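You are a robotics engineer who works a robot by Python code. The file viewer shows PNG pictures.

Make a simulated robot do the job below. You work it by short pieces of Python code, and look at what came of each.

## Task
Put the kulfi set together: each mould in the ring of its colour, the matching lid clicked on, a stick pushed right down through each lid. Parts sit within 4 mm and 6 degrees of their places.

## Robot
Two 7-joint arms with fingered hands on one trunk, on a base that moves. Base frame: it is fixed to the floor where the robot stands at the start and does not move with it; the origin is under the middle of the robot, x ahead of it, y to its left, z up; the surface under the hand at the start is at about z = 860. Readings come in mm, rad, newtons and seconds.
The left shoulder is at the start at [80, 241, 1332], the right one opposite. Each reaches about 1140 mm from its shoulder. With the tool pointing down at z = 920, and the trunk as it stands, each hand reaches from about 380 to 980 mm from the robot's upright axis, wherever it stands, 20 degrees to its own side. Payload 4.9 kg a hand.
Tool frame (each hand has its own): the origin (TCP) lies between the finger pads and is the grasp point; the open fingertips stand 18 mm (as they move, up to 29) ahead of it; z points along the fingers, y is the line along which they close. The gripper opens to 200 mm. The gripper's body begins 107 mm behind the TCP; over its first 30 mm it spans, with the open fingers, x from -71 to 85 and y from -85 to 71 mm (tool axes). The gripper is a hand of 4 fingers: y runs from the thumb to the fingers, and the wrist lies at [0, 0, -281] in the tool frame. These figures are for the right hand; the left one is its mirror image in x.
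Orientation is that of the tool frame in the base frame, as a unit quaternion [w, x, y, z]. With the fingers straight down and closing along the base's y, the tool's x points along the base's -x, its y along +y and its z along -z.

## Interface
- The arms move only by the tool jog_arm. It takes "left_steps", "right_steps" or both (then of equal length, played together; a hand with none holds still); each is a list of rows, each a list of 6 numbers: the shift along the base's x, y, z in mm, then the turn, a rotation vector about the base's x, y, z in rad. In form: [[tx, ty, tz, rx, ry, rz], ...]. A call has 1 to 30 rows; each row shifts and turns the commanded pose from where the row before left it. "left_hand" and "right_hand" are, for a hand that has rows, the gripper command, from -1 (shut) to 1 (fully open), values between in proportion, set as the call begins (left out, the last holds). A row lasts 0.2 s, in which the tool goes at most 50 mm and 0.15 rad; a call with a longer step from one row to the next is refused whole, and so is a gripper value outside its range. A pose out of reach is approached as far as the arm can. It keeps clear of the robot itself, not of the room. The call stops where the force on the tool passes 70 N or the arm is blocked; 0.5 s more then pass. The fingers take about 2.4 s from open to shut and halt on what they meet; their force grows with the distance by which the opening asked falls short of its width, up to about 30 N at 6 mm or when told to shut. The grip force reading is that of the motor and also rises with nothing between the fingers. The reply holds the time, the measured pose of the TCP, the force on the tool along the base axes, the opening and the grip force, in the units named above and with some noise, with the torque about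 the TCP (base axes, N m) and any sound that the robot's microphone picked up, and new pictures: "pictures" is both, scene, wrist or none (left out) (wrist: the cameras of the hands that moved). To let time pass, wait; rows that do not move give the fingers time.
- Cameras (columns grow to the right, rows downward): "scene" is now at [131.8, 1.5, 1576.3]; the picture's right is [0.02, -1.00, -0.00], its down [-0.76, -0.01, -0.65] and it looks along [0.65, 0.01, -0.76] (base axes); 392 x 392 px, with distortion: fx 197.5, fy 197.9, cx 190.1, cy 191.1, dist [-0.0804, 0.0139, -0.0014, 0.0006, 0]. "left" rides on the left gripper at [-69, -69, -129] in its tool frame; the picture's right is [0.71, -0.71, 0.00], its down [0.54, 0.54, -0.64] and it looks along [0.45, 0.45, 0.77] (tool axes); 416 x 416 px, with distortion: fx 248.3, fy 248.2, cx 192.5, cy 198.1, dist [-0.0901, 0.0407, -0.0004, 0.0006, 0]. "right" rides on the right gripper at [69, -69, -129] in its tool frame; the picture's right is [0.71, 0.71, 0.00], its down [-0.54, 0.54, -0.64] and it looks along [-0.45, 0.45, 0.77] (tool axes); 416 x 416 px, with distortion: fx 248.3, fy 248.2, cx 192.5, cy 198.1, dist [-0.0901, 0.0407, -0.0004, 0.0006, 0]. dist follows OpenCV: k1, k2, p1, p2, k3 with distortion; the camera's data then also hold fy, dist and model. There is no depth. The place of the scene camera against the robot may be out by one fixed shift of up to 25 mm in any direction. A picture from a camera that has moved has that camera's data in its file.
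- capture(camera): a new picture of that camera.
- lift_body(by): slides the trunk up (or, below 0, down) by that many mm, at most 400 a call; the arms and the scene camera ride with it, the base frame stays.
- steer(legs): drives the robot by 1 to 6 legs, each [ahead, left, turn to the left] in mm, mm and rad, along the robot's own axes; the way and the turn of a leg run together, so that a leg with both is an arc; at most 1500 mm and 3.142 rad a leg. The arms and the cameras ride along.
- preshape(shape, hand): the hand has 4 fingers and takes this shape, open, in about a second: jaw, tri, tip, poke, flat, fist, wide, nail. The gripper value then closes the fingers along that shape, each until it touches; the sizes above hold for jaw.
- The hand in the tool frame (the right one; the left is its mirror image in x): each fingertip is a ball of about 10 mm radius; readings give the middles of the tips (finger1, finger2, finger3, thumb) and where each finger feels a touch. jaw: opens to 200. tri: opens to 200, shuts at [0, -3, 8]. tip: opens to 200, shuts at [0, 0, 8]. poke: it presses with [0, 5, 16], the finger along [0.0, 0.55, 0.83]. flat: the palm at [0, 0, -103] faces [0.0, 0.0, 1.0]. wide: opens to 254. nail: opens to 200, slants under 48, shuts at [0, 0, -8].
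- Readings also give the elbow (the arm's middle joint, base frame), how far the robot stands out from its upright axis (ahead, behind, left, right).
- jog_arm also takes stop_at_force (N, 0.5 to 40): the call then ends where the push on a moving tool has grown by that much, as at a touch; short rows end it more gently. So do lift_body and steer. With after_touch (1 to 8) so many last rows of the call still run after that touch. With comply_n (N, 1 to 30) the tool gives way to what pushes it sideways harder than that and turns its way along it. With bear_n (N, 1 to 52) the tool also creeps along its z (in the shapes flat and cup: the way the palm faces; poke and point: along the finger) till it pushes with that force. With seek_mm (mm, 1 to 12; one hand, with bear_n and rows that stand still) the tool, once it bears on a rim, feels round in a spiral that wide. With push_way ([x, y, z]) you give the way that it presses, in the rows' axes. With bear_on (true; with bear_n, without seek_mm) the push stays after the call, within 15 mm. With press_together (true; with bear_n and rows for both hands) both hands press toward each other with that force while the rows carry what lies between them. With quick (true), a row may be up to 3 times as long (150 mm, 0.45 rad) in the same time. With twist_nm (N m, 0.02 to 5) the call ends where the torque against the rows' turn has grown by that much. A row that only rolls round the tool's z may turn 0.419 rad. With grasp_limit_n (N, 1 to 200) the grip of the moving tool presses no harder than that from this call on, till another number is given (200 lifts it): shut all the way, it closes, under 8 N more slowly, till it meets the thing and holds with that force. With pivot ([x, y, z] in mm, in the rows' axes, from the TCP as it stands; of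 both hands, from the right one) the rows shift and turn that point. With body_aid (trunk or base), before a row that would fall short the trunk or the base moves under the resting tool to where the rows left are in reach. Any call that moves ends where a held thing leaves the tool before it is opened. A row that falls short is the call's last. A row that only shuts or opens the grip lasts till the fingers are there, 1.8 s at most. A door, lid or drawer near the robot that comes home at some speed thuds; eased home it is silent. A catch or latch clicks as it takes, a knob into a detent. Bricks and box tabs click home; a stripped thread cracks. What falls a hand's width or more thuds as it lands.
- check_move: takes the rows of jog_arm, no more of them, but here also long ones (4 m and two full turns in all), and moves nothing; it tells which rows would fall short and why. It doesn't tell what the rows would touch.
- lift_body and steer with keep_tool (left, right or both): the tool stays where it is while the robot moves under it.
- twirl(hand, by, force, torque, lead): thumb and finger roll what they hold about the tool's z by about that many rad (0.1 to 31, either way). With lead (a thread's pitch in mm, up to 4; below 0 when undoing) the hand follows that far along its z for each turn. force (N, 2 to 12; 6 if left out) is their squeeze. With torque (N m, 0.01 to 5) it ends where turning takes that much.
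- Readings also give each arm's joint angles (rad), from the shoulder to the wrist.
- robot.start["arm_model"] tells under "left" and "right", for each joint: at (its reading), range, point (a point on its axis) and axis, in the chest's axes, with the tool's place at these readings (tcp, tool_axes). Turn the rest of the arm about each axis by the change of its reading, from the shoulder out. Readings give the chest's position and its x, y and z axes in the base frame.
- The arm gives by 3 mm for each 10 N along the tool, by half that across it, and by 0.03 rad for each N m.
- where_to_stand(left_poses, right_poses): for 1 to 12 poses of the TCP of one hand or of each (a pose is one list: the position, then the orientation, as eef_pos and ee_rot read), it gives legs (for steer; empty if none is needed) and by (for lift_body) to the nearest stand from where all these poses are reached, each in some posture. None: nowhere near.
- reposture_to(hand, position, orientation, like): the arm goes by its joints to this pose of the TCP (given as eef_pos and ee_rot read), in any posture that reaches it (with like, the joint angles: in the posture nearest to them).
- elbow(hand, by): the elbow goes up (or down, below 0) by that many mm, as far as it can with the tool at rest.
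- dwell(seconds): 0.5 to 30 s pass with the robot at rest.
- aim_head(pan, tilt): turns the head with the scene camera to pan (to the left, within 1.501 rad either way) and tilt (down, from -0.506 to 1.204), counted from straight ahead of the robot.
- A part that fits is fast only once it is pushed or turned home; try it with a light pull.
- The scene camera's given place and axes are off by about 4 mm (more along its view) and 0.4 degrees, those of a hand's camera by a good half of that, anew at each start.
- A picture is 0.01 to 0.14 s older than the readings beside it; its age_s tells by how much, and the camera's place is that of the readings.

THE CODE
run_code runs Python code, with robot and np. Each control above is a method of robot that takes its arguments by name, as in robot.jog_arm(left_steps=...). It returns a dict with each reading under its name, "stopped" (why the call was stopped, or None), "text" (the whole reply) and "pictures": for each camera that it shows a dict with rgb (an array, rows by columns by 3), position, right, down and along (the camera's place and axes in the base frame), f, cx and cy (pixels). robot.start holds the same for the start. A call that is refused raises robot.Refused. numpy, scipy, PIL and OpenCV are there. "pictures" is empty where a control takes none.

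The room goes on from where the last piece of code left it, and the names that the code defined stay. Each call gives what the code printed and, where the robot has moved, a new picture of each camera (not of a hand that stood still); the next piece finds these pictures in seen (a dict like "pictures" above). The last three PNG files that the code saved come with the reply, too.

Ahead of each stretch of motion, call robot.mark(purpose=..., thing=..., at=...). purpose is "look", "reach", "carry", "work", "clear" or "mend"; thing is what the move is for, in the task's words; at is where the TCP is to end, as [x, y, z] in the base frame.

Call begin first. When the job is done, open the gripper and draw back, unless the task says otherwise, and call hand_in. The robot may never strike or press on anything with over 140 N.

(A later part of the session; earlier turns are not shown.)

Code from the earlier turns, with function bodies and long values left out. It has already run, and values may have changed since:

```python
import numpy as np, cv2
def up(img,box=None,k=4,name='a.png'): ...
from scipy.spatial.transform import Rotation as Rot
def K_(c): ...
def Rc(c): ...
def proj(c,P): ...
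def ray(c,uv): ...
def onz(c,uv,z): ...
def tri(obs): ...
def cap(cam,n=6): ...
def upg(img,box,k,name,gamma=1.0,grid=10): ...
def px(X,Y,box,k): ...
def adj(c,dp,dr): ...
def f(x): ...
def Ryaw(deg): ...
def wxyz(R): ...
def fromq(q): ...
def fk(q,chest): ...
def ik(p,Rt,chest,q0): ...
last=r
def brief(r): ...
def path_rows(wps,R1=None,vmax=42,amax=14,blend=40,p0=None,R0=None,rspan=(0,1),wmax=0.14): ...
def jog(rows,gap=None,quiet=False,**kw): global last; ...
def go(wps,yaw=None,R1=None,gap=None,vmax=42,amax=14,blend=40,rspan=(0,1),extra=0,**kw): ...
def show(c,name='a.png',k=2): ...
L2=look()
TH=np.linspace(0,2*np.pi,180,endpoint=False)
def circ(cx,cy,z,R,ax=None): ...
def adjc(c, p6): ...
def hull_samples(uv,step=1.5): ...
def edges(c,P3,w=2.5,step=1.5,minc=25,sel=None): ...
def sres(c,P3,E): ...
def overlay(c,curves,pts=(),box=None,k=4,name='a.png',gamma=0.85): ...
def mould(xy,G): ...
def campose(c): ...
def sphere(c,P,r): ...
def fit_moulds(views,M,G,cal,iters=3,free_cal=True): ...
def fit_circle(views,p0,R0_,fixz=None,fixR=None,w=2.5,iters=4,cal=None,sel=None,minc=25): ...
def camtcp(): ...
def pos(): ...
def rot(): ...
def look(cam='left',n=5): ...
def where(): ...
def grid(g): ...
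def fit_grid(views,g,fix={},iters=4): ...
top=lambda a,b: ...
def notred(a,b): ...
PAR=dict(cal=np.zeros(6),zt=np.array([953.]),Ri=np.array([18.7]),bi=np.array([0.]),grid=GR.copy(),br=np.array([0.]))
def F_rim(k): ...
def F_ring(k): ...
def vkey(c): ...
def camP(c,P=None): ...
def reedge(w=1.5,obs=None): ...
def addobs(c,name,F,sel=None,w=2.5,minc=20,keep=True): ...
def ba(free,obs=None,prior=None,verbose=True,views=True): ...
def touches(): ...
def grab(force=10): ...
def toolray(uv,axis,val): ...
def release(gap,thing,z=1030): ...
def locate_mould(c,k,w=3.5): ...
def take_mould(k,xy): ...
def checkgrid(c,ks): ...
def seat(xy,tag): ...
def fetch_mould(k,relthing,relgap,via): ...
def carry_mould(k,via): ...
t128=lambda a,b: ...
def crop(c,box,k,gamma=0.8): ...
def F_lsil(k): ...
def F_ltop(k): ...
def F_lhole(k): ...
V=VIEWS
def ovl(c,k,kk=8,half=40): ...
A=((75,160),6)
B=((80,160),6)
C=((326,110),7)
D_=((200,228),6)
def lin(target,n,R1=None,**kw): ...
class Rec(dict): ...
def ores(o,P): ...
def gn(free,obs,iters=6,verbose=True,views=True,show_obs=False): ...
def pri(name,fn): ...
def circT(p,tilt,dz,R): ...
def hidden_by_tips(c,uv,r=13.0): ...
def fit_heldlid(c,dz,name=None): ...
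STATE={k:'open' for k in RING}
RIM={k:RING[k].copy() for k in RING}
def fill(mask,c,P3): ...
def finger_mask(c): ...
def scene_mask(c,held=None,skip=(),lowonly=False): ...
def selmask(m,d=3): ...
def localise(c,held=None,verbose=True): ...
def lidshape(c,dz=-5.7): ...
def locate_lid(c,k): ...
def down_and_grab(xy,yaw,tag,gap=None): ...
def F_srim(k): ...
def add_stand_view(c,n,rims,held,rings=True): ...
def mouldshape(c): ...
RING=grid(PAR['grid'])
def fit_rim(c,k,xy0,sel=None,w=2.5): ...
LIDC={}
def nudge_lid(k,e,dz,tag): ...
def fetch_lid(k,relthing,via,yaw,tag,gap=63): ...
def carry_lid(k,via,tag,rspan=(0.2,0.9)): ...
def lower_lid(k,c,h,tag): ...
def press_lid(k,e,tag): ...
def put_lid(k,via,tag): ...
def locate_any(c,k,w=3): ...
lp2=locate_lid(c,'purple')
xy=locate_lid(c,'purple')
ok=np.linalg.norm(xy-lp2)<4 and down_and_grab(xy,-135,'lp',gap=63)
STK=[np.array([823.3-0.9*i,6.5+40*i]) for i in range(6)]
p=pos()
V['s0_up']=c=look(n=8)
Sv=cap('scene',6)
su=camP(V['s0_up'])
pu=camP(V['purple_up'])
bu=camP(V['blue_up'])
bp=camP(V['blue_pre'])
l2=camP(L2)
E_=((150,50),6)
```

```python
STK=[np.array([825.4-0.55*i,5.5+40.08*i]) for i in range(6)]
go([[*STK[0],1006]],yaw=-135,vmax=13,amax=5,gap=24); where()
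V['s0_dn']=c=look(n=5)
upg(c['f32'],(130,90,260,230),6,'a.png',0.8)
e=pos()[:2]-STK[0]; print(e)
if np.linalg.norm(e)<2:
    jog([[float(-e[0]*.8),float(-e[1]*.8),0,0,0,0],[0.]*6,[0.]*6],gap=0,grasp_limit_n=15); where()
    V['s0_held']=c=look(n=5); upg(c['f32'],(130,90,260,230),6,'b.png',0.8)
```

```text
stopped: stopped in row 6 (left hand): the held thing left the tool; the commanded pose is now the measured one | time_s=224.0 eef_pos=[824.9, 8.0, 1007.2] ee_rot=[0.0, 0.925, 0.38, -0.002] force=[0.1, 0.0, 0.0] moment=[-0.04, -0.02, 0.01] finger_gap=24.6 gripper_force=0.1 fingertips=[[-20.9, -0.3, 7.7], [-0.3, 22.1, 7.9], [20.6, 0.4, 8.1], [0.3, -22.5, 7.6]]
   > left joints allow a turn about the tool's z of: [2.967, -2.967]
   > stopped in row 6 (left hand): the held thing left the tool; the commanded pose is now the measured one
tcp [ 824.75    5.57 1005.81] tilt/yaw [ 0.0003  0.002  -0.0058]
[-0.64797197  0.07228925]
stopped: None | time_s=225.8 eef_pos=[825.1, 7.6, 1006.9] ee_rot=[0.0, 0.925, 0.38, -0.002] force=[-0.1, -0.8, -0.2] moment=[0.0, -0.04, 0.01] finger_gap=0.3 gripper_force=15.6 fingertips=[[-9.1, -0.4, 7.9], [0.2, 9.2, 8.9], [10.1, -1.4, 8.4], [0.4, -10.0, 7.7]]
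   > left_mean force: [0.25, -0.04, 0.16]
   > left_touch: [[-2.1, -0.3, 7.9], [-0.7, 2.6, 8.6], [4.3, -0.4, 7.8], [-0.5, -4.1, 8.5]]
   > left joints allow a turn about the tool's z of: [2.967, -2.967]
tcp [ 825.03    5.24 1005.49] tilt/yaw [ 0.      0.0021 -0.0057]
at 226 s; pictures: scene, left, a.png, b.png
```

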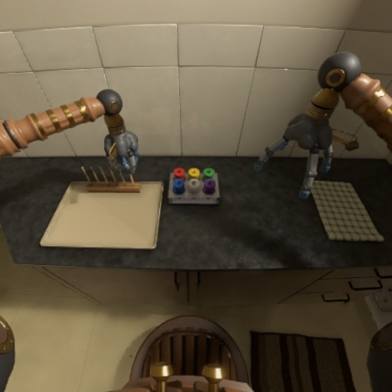

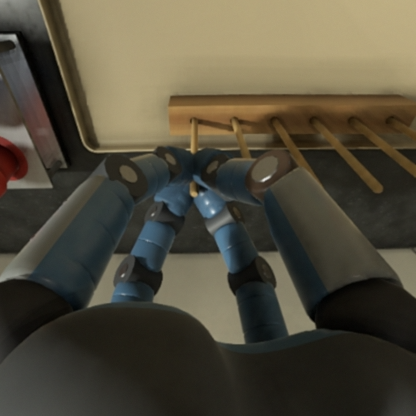

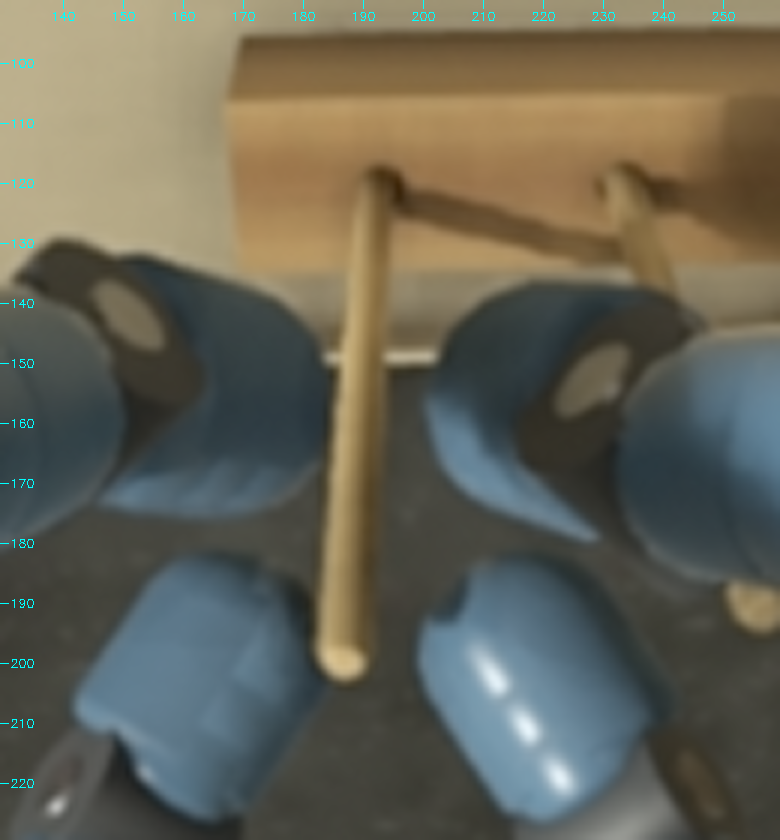

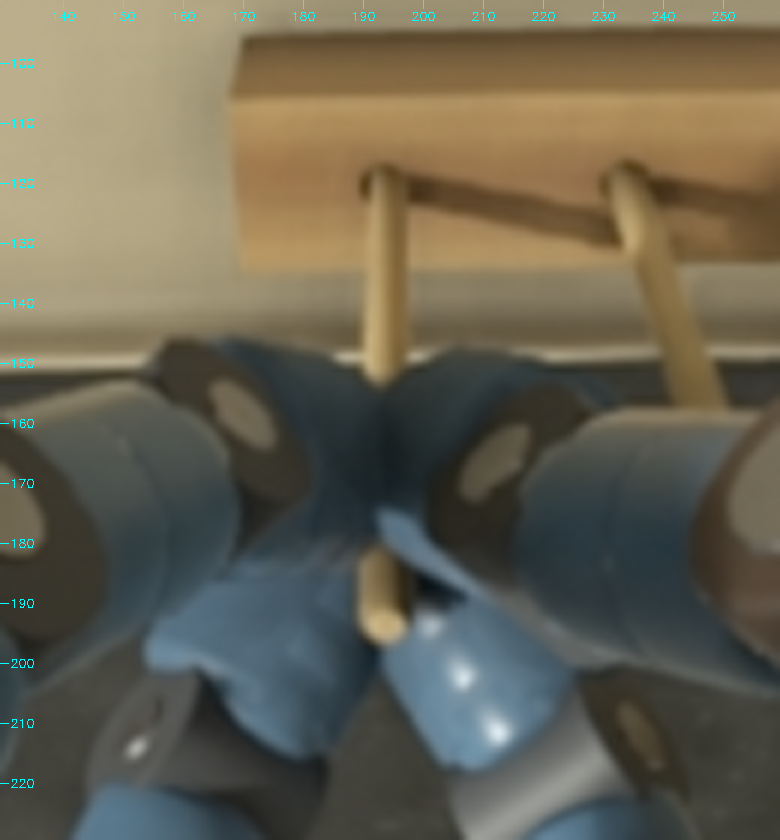

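```python
for k in LIDC: print(k,LIDC[k].round(2),RIM[k].round(2))
t=RIM['green']+[0.6,0]
robot.mark(purpose='carry',thing='stick',at=[float(t[0]),float(t[1]),1010])
p=pos()
go([[p[0],p[1],1150],[t[0],t[1],1152],[t[0],t[1],1127]],yaw=-135,blend=45,vmax=42,amax=10); where()
V['s0_pre']=c=look(n=10); show(c,'a.png')
upg(c['f32'],(155,65,230,205),8,'b.png',0.7)
Rv=cap('right',8); upg(Rv['f32'],(170,170,310,310),7,'c.png',0.7)
```

```text
blue [ 791.87 -203.6   956.63    0.01   -0.  ] [ 790.6  -203.64]
green [ 861.49 -334.49  958.38    0.      0.03] [ 860.14 -334.39]
red [ 859.1  -202.29  957.98    0.01    0.01] [ 858.64 -201.7 ]
white [ 790.86 -268.72  958.87   -0.01    0.02] [ 791.14 -268.32]
purple [ 794.64 -336.03  957.32    0.      0.01] [ 793.72 -335.55]
stopped: None | time_s=230.1 eef_pos=[861.6, -329.6, 1128.3] ee_rot=[-0.003, 0.923, 0.384, -0.002] force=[-0.7, -1.0, -0.4] moment=[0.01, -0.03, 0.01] finger_gap=0.3 gripper_force=14.7 fingertips=[[-9.1, -0.4, 7.9], [0.2, 9.2, 8.9], [10.0, -0.3, 7.8], [0.4, -10.0, 7.7]]
   > left_touch: [[-2.5, -0.5, 8.0], [-0.1, 1.6, 9.9], [4.6, 0.3, 8.3], [-0.4, -4.1, 8.0]]
   > left joints allow a turn about the tool's z of: [3.142, -2.618]
tcp [ 861.81 -333.88 1126.83] tilt/yaw [0.0022 0.0038 0.0035]
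at 230 s; pictures: scene, left, a.png, b.png, c.png
```

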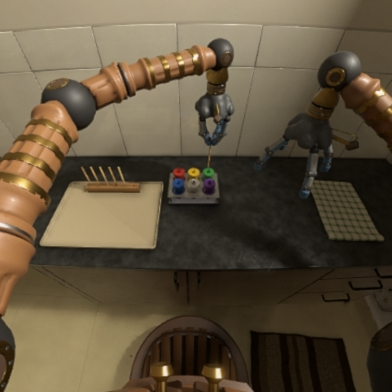

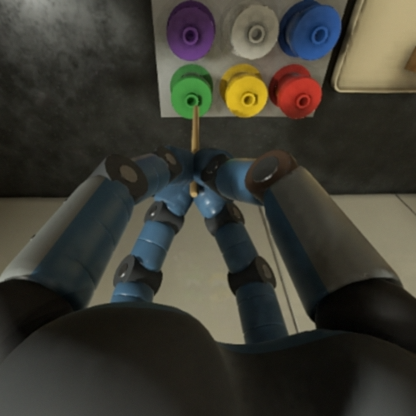

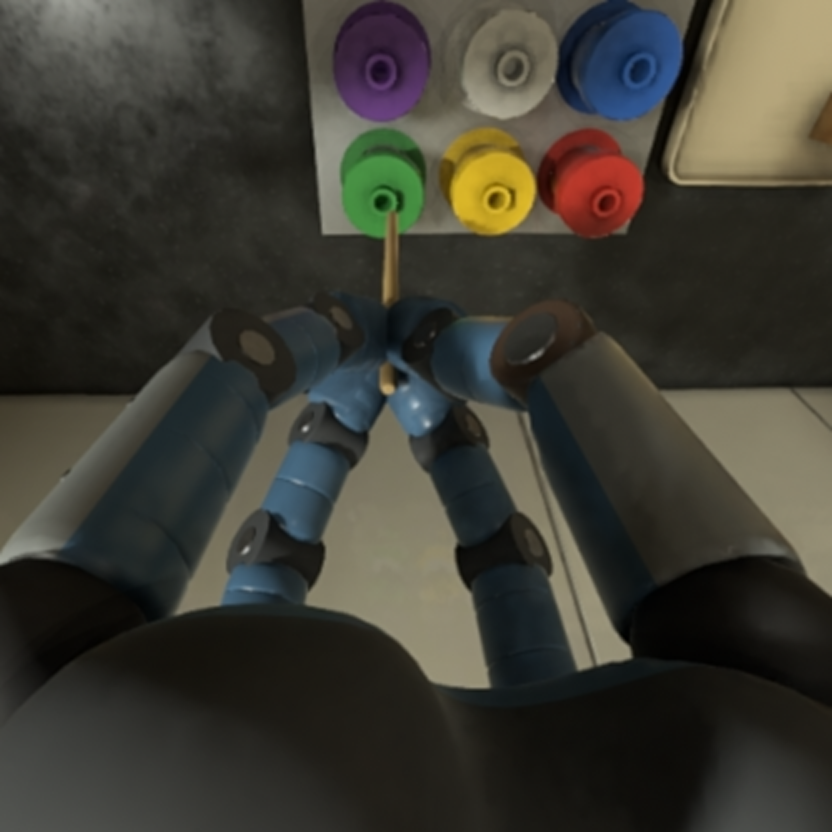

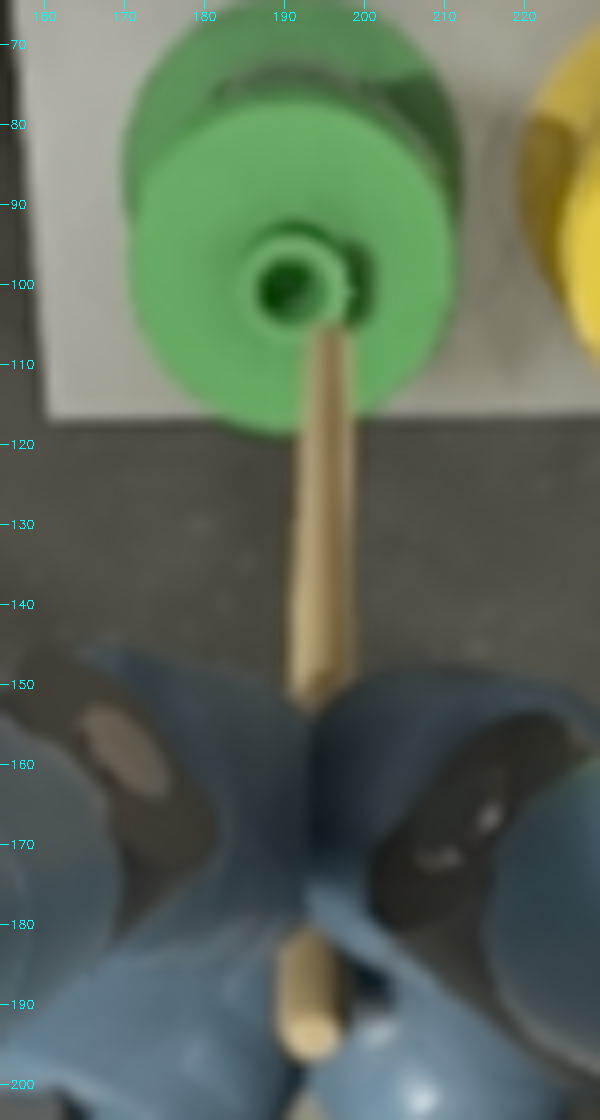

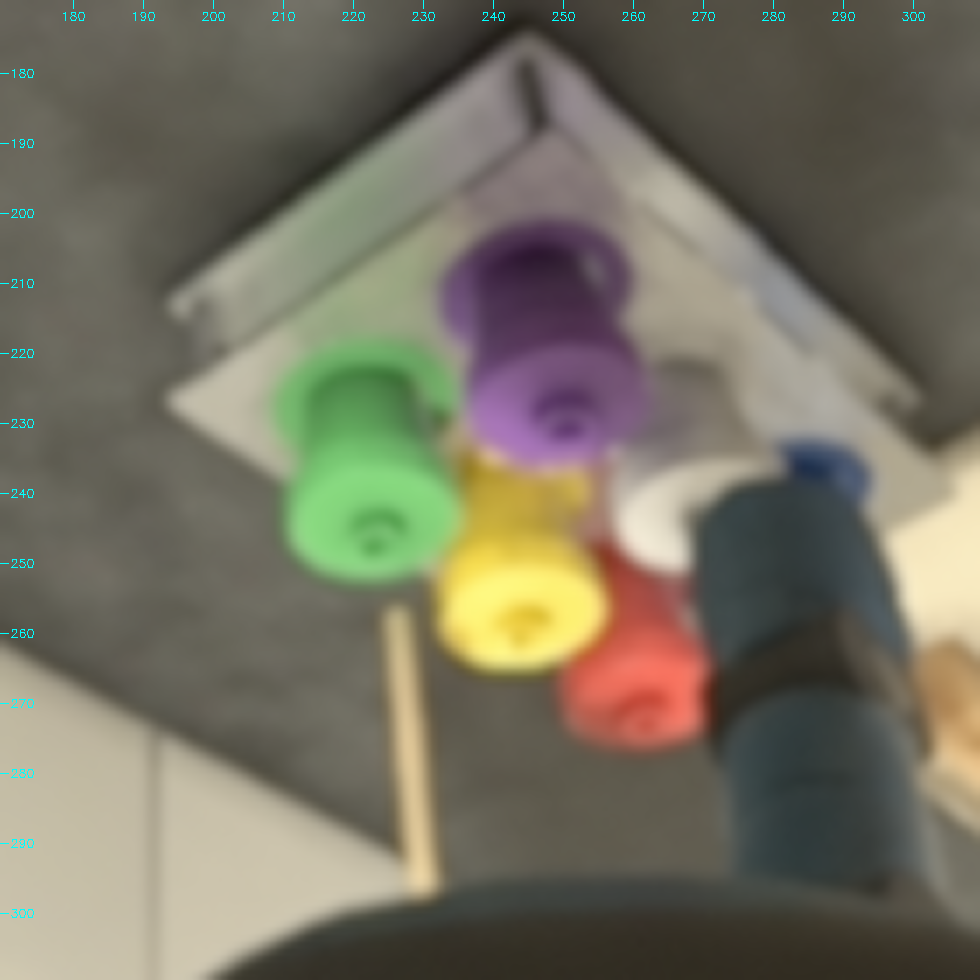

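```python
ZL=957.8; ZB=ZL+8.45
for k in RING: PAR['q_'+k]=RIM[k]+[0.5,-0.2]
def F_qtop(k,b=None): return lambda P:(circ(*P['q_'+k],ZL,PAR['lid'][2]),0. if b is None else P[b][0])
def F_qhole(k): return lambda P:(circ(*P['q_'+k],ZB,5.0),0.)
def stickshape(c): return np.r_[circ(*(c['tcp']+[0,0,10]),5),circ(*(c['tcp']+[0,0,-142]),7.5)]
def fit_lids(c,held,ks):
    os_=[]
    for k in ks:
        m=finger_mask(c); cc=adjc(c,PAR['cal'])
        if held is not None: fill(m,cc,held)
        for j in RING:
            if STATE[j]=='stick': fill(m,cc,np.r_[circ(*RIM[j],964,3.5),circ(*RIM[j],1022,3.5)])
        s=selmask(m,1)
        o1=addobs(c,k+'top',F_qtop(k),sel=s,w=2,keep=False,minc=16); o2=addobs(c,k+'hole',F_qhole(k),sel=s,w=1.5,keep=False,minc=16); o2['neff']=8
        pr=[pri('p',lambda P,k=k,q=PAR['q_'+k].copy():(P['q_'+k]-q)/2)]
        gn(['q_'+k],[o1,o2]+pr,iters=3,verbose=False,views=False); reedge(1.3,[o1,o2]); gn(['q_'+k],[o1,o2]+pr,iters=3,verbose=False,views=False)
        os_+=[o1,o2]; RIM[k]=PAR['q_'+k].copy()
    print('lids',{k:PAR['q_'+k].round(1).tolist() for k in ks})
    return os_
c=V['s0_pre']; lo=localise(c,stickshape(c)); qo=fit_lids(c,stickshape(c),list(RING))
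PAR['calR']=np.zeros(6);PAR['bR']=np.array([0.])
def ores(o,P):
    if 'fn' in o: return np.atleast_1d(o['fn'](P))
    cc=camP(o['c'],P); P3,b=o['F'](P)
    return (sres(cc,P3,o['E'])-b)/o.get('sig',0.25)
def camP(c,P=None):
    k=vkey(c); P=P if P is not None else PAR
    if k not in P: P[k]=PAR[k]
    return adjc(c,P['calR' if c.get('R') else 'cal']+P[k])
def cal_right(c,first=False):
    c['R']=True; os_=[]
    m=np.zeros((416,416),np.uint8); cv2.fillConvexPoly(m,np.array([[266,236],[300,234],[306,300],[270,300]]),1); m[292:]=1
    for j in RING:
        if STATE[j]=='stick': fill(m,camP(c),np.r_[circ(*RIM[j],964,4),circ(*RIM[j],1022,4)])
    s=selmask(m,2)
    for k,sel in {'green':lambda a,b:b[1]>0.1 or b[0]<-0.8,'yellow':lambda a,b:b[1]>0.1,'red':lambda a,b:b[1]>0.2,'purple':lambda a,b:b[1]>0.3}.items():
        os_.append(addobs(c,k,F_qtop(k,'bR'),sel=lambda a,b,sel=sel:sel(a,b) and s(a,b),w=4 if first else 2.5,keep=False,minc=14))
    for k,sel in {'green':lambda a,b:b[1]<0.0 and b[0]<0.5,'purple':lambda a,b:b[1]<0.2}.items():
        os_.append(addobs(c,'R'+k,lambda P,k=k:(F_ring(k)(P)[0],0.),sel=sel,w=4 if first else 2.5,keep=False,minc=14))
    pr=[pri('c',lambda P:P['calR']/np.array([2.5]*3+[.005]*3)),pri('b',lambda P:P['bR']/0.5)]
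    for w in (2.5,2,None):
        gn(['calR','bR'],os_+pr,iters=3,verbose=False,views=False)
        if w: reedge(w,os_)
    print('calR',PAR['calR'].round(4),PAR['bR'].round(2),[(o['name'],len(o['E']),round(float(np.median(abs(ores(o,PAR)))*.25),2)) for o in os_ if len(o['E'])])
    return os_
ro=cal_right(Rv,True)
def cyl(B,T,r=3.0):
    d=(T-B)/np.linalg.norm(T-B); u=np.cross(d,[0,1,0]);u/=np.linalg.norm(u);v=np.cross(d,u)
    ring=r*(np.cos(TH)[:,None]*u+np.sin(TH)[:,None]*v); return np.r_[B+ring,T+ring]
B,res=tri([(camP(c),(195.6,107.3)),(camP(Rv),(226.3,257.3))]); print('end',B.round(1),res,'rel',(B-c['tcp']).round(1))
T=onz(camP(c),(193.3,193.8),c['tcp'][2]+8)[0]; print('top',T.round(1),(T-c['tcp']).round(1))
overlay(camP(Rv),[F_qtop(k)(PAR)[0] for k in RING]+[F_qhole(k)(PAR)[0] for k in RING]+[cyl(B,T)],[o['E'] for o in ro],box=(190,190,300,300),k=8,name='c.png',gamma=.7)
overlay(camP(c),[F_qtop(k)(PAR)[0] for k in RING]+[F_qhole(k)(PAR)[0] for k in RING]+[cyl(B,T)],[o['E'] for o in qo+lo],box=(155,0,345,205),k=5,name='b.png',gamma=.7)
```

```text
localised [ 861.75 -333.3  1127.68] shift [-0.07  0.58  0.85] [('red', 37, 0.1), ('yellow', 47, 0.06), ('green', 39, 0.13), ('blue', 27, 0.05), ('purple', 20, 0.1)]
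lids {'red': [858.7, -202.5], 'yellow': [858.4, -268.4], 'green': [860.6, -334.9], 'blue': [791.3, -203.7], 'white': [791.8, -268.8], 'purple': [794.1, -336.0]}
calR [-2.3398 -0.5314 -6.9011 -0.0004 -0.0034  0.0035] [0.08] [('green', 23, 0.08), ('yellow', 19, 0.11), ('red', 12, 0.17), ('purple', 20, 0.33), ('Rgreen', 10, 0.24), ('Rpurple', 28, 0.14)]
end [ 860.8 -329.6  985.9] [0. 0.] rel [  -0.9    3.7 -141.8]
top [ 862.4 -333.2 1135.7] [0.6 0.1 8. ]
at 230 s; pictures: c.png, b.png
```

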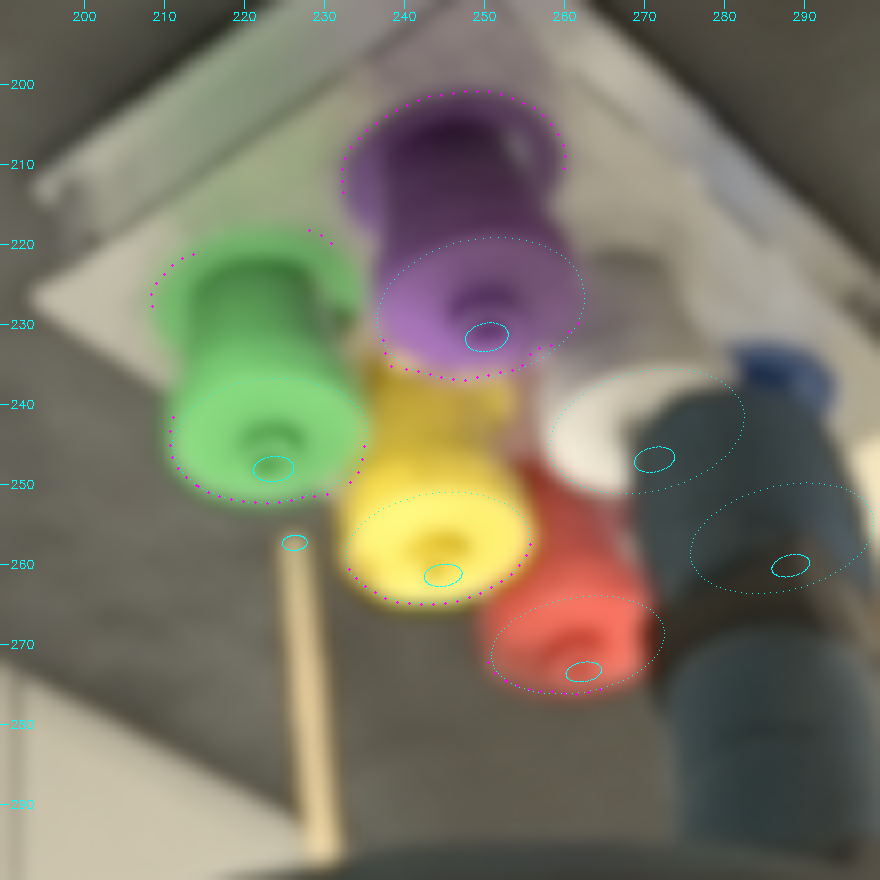

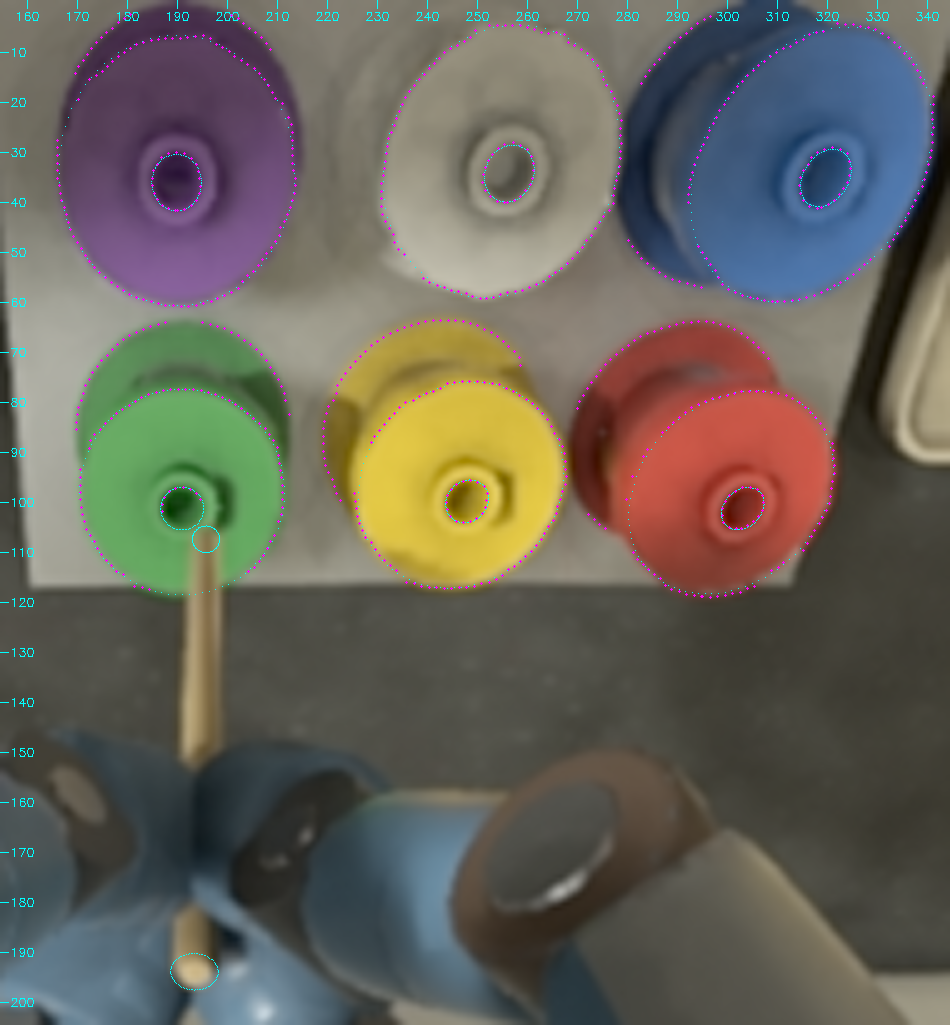

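```python
def localise2(c,held):
    # rings and lids together
    s=selmask(scene_mask(c,held)); k_=vkey(c); PAR[k_]=np.zeros(6)
    os_=[addobs(c,'R'+k,F_ring(k),sel=s,w=3,keep=False,minc=14) for k in RING if k!='white']
    m=finger_mask(c); cc=adjc(c,PAR['cal'])
    if held is not None: fill(m,cc,held)
    for j in RING:
        if STATE[j]=='stick': fill(m,cc,np.r_[circ(*RIM[j],964,3.5),circ(*RIM[j],1022,3.5)])
    s=selmask(m,2)
    os_+=[addobs(c,k,F_qtop(k),sel=s,w=2.5,keep=False,minc=16) for k in RING]
    gn([],os_,iters=4,verbose=False); reedge(1.5,os_); gn([],os_,iters=3,verbose=False)
    p,R=campose(adjc(c,PAR[k_])); c['tcp0']=c.get('tcp0',c['tcp']); c['tcp'],c['rot']=p,R
    print('localised',p.round(2),'shift',(p-c['tcp0']).round(2),[(o['name'],len(o['E']),round(float(np.median(abs(ores(o,PAR)))*.25),2)) for o in os_ if len(o['E'])>3])
    return os_
def tohand(c,P): return c['rot'].inv().apply(P-c['tcp'])
def toworld(c,p): return c['rot'].apply(p)+c['tcp']
def align_stick(k,c,B,T,tag,above=6.5):
    global SB,ST
    SB,ST=tohand(c,B),tohand(c,T)
    d=(T-B)/np.linalg.norm(T-B); dR=Rot.from_rotvec(np.cross(d,[0,0,1.]))
    newB=dR.apply(B-c['tcp']); tgt=np.r_[RIM[k],ZB+above]-newB; dp=tgt-c['tcp']; print('move',dp.round(2),dR.as_rotvec().round(4))
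    w=np.array([.15,.35,.35,.15])
    jog([[float(a) for a in np.r_[dp*f,dR.as_rotvec()*f]] for f in w],quiet=True); where()
    return check_stick(k,tag+'_lo')
def check_stick(k,tag):
    V[tag]=c=look(n=8); lo=localise2(c,np.r_[circ(*toworld(c,ST),5),circ(*toworld(c,SB),5)])
    B,T=toworld(c,SB),toworld(c,ST); e=B[:2]-RIM[k]; print('end error',e.round(2),'top error',(T[:2]-RIM[k]).round(2),'end above boss',(B[2]-ZB).round(1))
    overlay(camP(c),[F_qtop(k)(PAR)[0],F_qhole(k)(PAR)[0],cyl(B,T)],[],box=(165,75,225,155),k=10,name='a.png',gamma=.7)
    return c,B,T,e
c,B,T,e=align_stick('green',V['s0_pre'],B,T,'s0')
Rv=cap('right',8); ro=cal_right(Rv)
overlay(camP(Rv),[F_qhole('green')(PAR)[0],cyl(B,T)],[],box=(200,220,250,300),k=10,name='b.png',gamma=.7)
```

```text
move [ -1.72  -1.85 -13.07] [-0.0241 -0.0106  0.    ]
tcp [ 860.4  -334.94 1114.86] tilt/yaw [-0.0181 -0.0085  0.0028]
localised [ 859.8  -334.97 1114.35] shift [-0.6  -0.03 -0.5 ] [('Rred', 40, 0.15), ('Ryellow', 46, 0.09), ('Rgreen', 37, 0.15), ('Rblue', 29, 0.09), ('Rpurple', 20, 0.09), ('red', 79, 0.28), ('yellow', 82, 0.22), ('green', 74, 0.15), ('blue', 111, 0.29), ('white', 110, 0.28), ('purple', 95, 0.28)]
end error [-0.13  0.47] top error [-0.24  0.16] end above boss 6.2
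calR [-2.9195 -0.5568 -7.626  -0.0012 -0.0027  0.0015] [0.21] [('green', 21, 0.11), ('yellow', 19, 0.06), ('red', 12, 0.23), ('purple', 18, 0.33), ('Rgreen', 12, 0.26), ('Rpurple', 28, 0.16)]
at 231 s; pictures: scene, left, a.png, b.png
```

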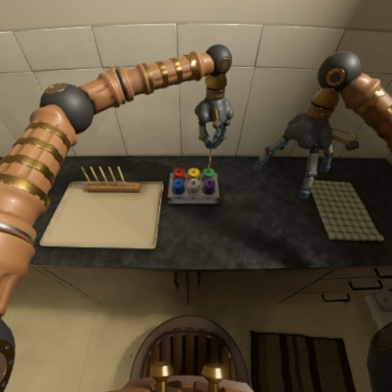

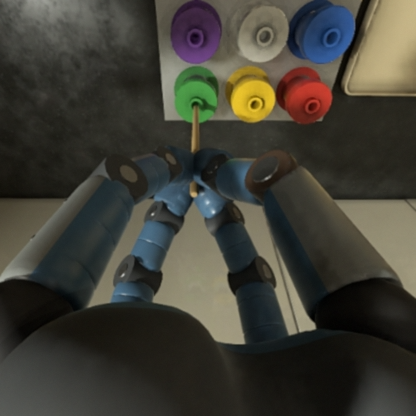

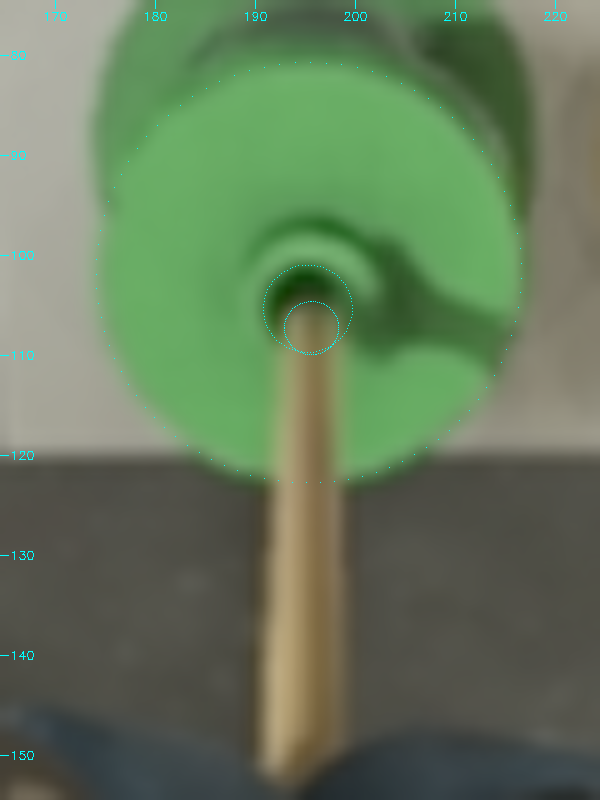

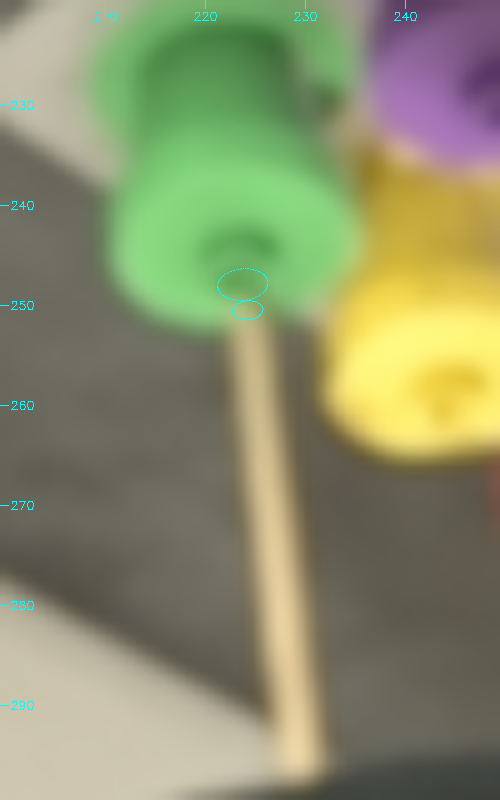

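```python
robot.mark(purpose='work',thing='stick',at=[float(RIM['green'][0]),float(RIM['green'][1]),1010.])
rows=[[float(-e[0]*.8),float(-e[1]*.8),-3,0,0,0],[0,0,-3,0,0,0],[0,0,-4,0,0,0]]+[[0,0,-5,0,0,0]]*20
r=jog(rows,stop_at_force=7); where()
V['s0_in']=c=look(n=6); print('end z',toworld(c,SB).round(1))
upg(c['f32'],(130,90,260,230),6,'a.png',0.7)
Rv=cap('right',8); upg(Rv['f32'],(190,190,300,300),7,'b.png',0.7)
```

```text
stopped: stopped in row 23 (left hand): the force on the tool changed by as much as was asked; the commanded pose now lies on the row's line, as far along as the tool got | time_s=236.6 eef_pos=[859.4, -334.0, 1008.4] ee_rot=[0.01, 0.924, 0.383, 0.0] force=[0.2, 0.6, 0.7] moment=[-0.01, 0.03, -0.02] finger_gap=0.4 gripper_force=15.5 fingertips=[[-9.1, -0.4, 7.9], [0.2, 9.2, 8.9], [10.0, -0.3, 7.8], [0.4, -10.0, 7.7]]
   > left_touch: [[-2.4, -0.1, 8.5], [-0.1, 1.0, 8.8], [4.0, -0.4, 7.5], [-0.3, -3.7, 8.1]]
   > left joints allow a turn about the tool's z of: [3.142, -2.618]
   > stopped in row 23 (left hand): the force on the tool changed by as much as was asked; the commanded pose now lies on the row's line, as far along as the tool got
tcp [ 861.24 -336.17 1008.39] tilt/yaw [-0.0184 -0.0088  0.0039]
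end z [ 862.  -335.8  866.5]
at 237 s; pictures: scene, left, a.png, b.png
```

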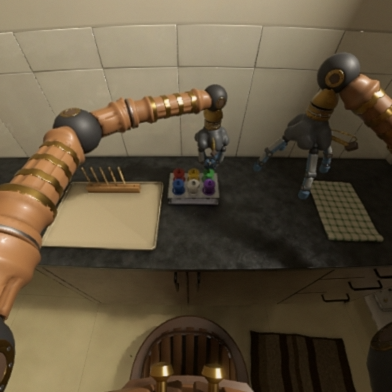

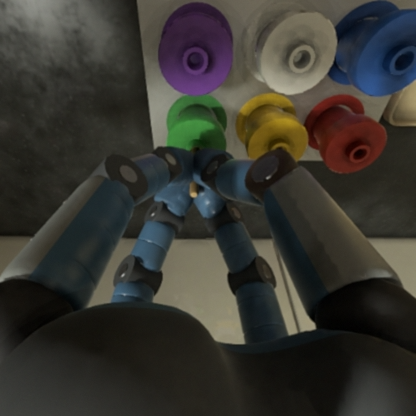

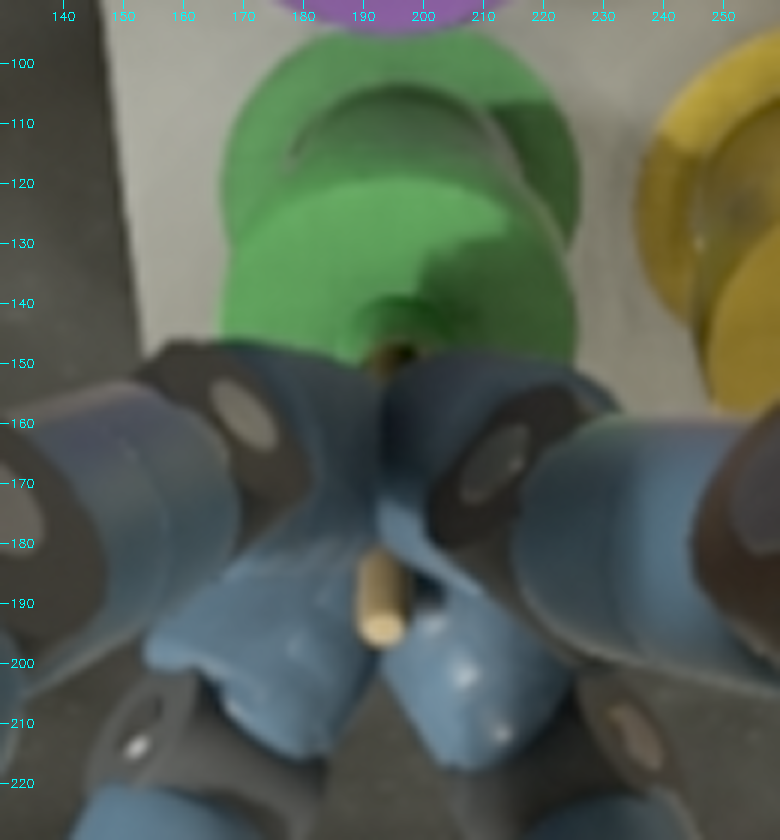

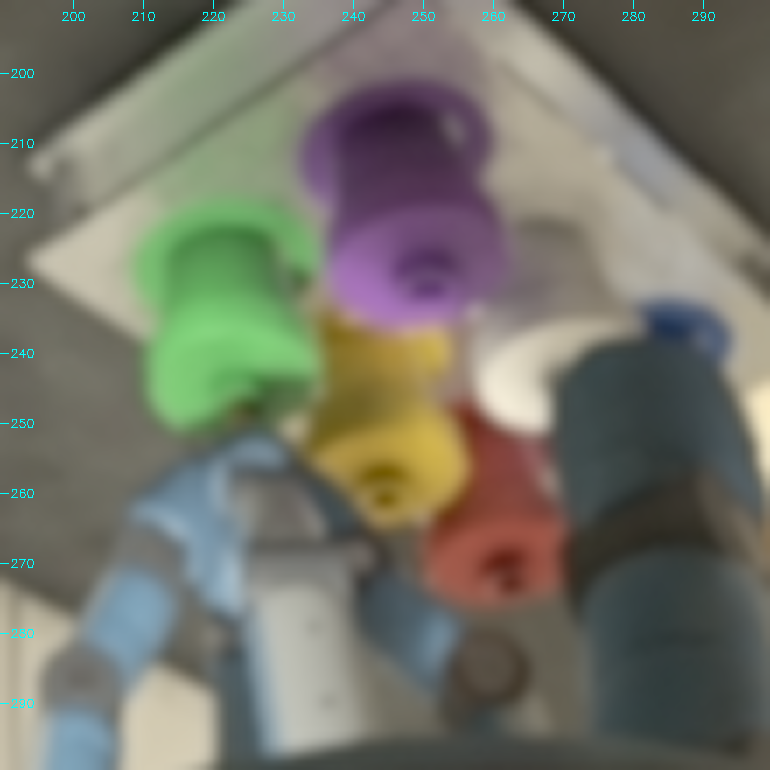

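```python
STATE['green']='stick'; ENDZ={'green':float(toworld(c,SB)[2])}
def fetch_stick(i,tag):
    p=pos(); robot.mark(purpose='clear',thing='stick',at=[float(p[0]),float(p[1]),1060.])
    jog([[0.]*6],gap=38,quiet=True); print('open',last['left_finger_gap'],last['stopped'])
    t=STK[i]; robot.mark(purpose='reach',thing='stick',at=[float(t[0]),float(t[1]),1006.])
    go([[p[0],p[1],1085],[*t,1085],[*t,1006]],yaw=-135,blend=32,vmax=42,amax=10,rspan=(0.12,0.7)); where()
    V[tag+'_dn']=c=look(n=4)
    overlay(camP(c),[cyl(np.r_[t,900.5],np.r_[t,1013.5])],[],box=(110,80,280,230),k=4,name='a.png',gamma=.8)
    e=pos()[:2]-t; print('offset',e.round(2))
    if last['stopped'] or np.linalg.norm(e)>3.5: return False
    jog([[float(-e[0]*.8),float(-e[1]*.8),0,0,0,0],[0.]*6,[0.]*6],gap=0,grasp_limit_n=15); where()
    V[tag+'_held']=c=look(n=4); upg(c['f32'],(130,90,260,230),4,'b.png',0.8)
    return touches()>=3 and last['left_finger_gap']<6
ok=fetch_stick(1,'s1'); print(ok)
Sv=cap('scene',6); upg(Sv['f32'],(160,145,230,215),10,'c.png',0.6)
```

```text
open 37.5 None
stopped: None | time_s=242.5 eef_pos=[822.8, 48.3, 1006.2] ee_rot=[0.003, 0.923, 0.384, -0.001] force=[0.1, -0.3, 0.4] moment=[0.01, -0.01, 0.0] finger_gap=37.7 gripper_force=0.0 fingertips=[[-29.3, 0.2, 7.5], [0.2, 29.0, 7.6], [28.7, -0.3, 8.0], [0.4, -28.9, 7.9]]
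   > left joints allow a turn about the tool's z of: [2.967, -2.967]
tcp [ 822.39   45.63 1007.72] tilt/yaw [-0.0048 -0.0022  0.0015]
offset [-2.46  0.05]
stopped: None | time_s=243.6 eef_pos=[825.6, 48.5, 1007.3] ee_rot=[0.003, 0.923, 0.384, -0.001] force=[-0.9, 0.0, -0.6] moment=[-0.01, -0.02, 0.01] finger_gap=9.6 gripper_force=0.1 fingertips=[[-15.2, -0.8, 8.1], [0.8, 17.0, 9.5], [13.8, 0.1, 8.4], [-0.1, -15.1, 7.3]]
   > left_mean force: [-0.03, -0.13, -0.1]
   > left joints allow a turn about the tool's z of: [2.967, -3.142]
tcp [ 824.3    45.84 1005.83] tilt/yaw [-0.0048 -0.0023  0.0005]
False
at 244 s; pictures: scene, left, a.png, b.png, c.png
```

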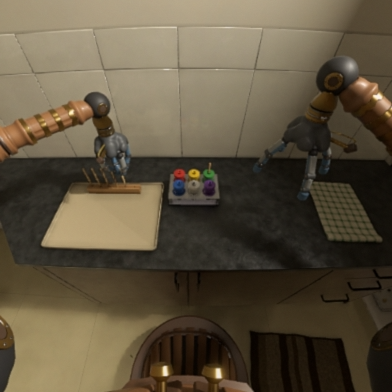

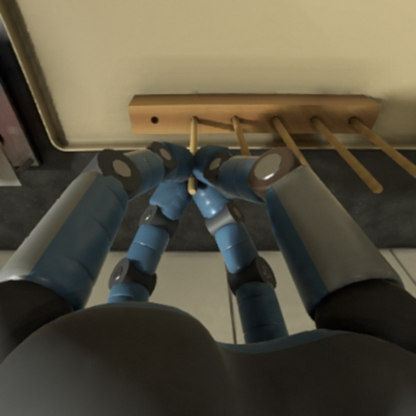

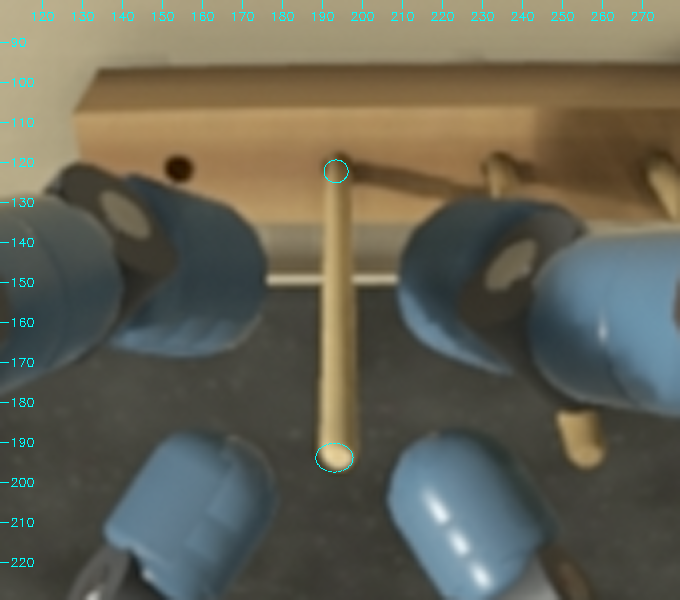

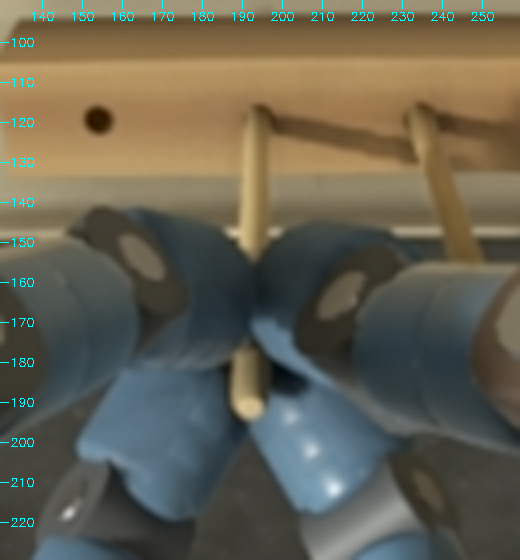

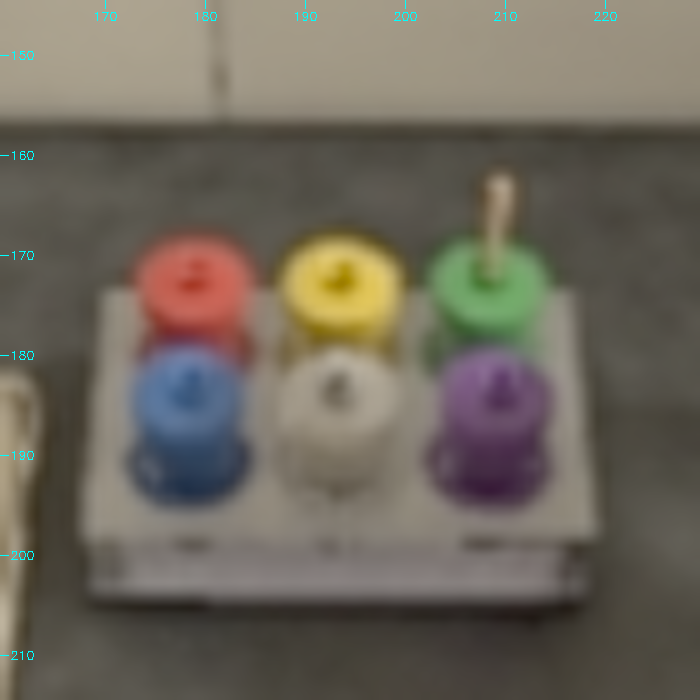

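```python
jog([[0.]*6]*2,gap=0,grasp_limit_n=15); where()
V['s1_held']=c=look(n=4); upg(c['f32'],(130,90,260,230),5,'b.png',0.8)
```

```text
stopped: None | time_s=244.7 eef_pos=[825.6, 48.5, 1007.3] ee_rot=[0.003, 0.923, 0.384, -0.001] force=[0.5, 0.9, -0.5] moment=[-0.03, -0.02, 0.01] finger_gap=0.0 gripper_force=15.4 fingertips=[[-11.4, 0.5, 8.7], [-0.2, 10.3, 7.7], [8.6, -1.1, 8.4], [-0.6, -10.0, 7.6]]
   > left_mean force: [0.14, -0.07, 0.28]
   > left_touch: [[-3.7, 0.0, 7.3], [0.1, 2.4, 7.8], [1.4, -0.3, 9.3], [0.2, -3.0, 8.8]]
   > left joints allow a turn about the tool's z of: [2.967, -3.142]
tcp [ 824.2    45.86 1005.83] tilt/yaw [-0.0046 -0.0023  0.0006]
at 245 s; pictures: scene, b.png
```

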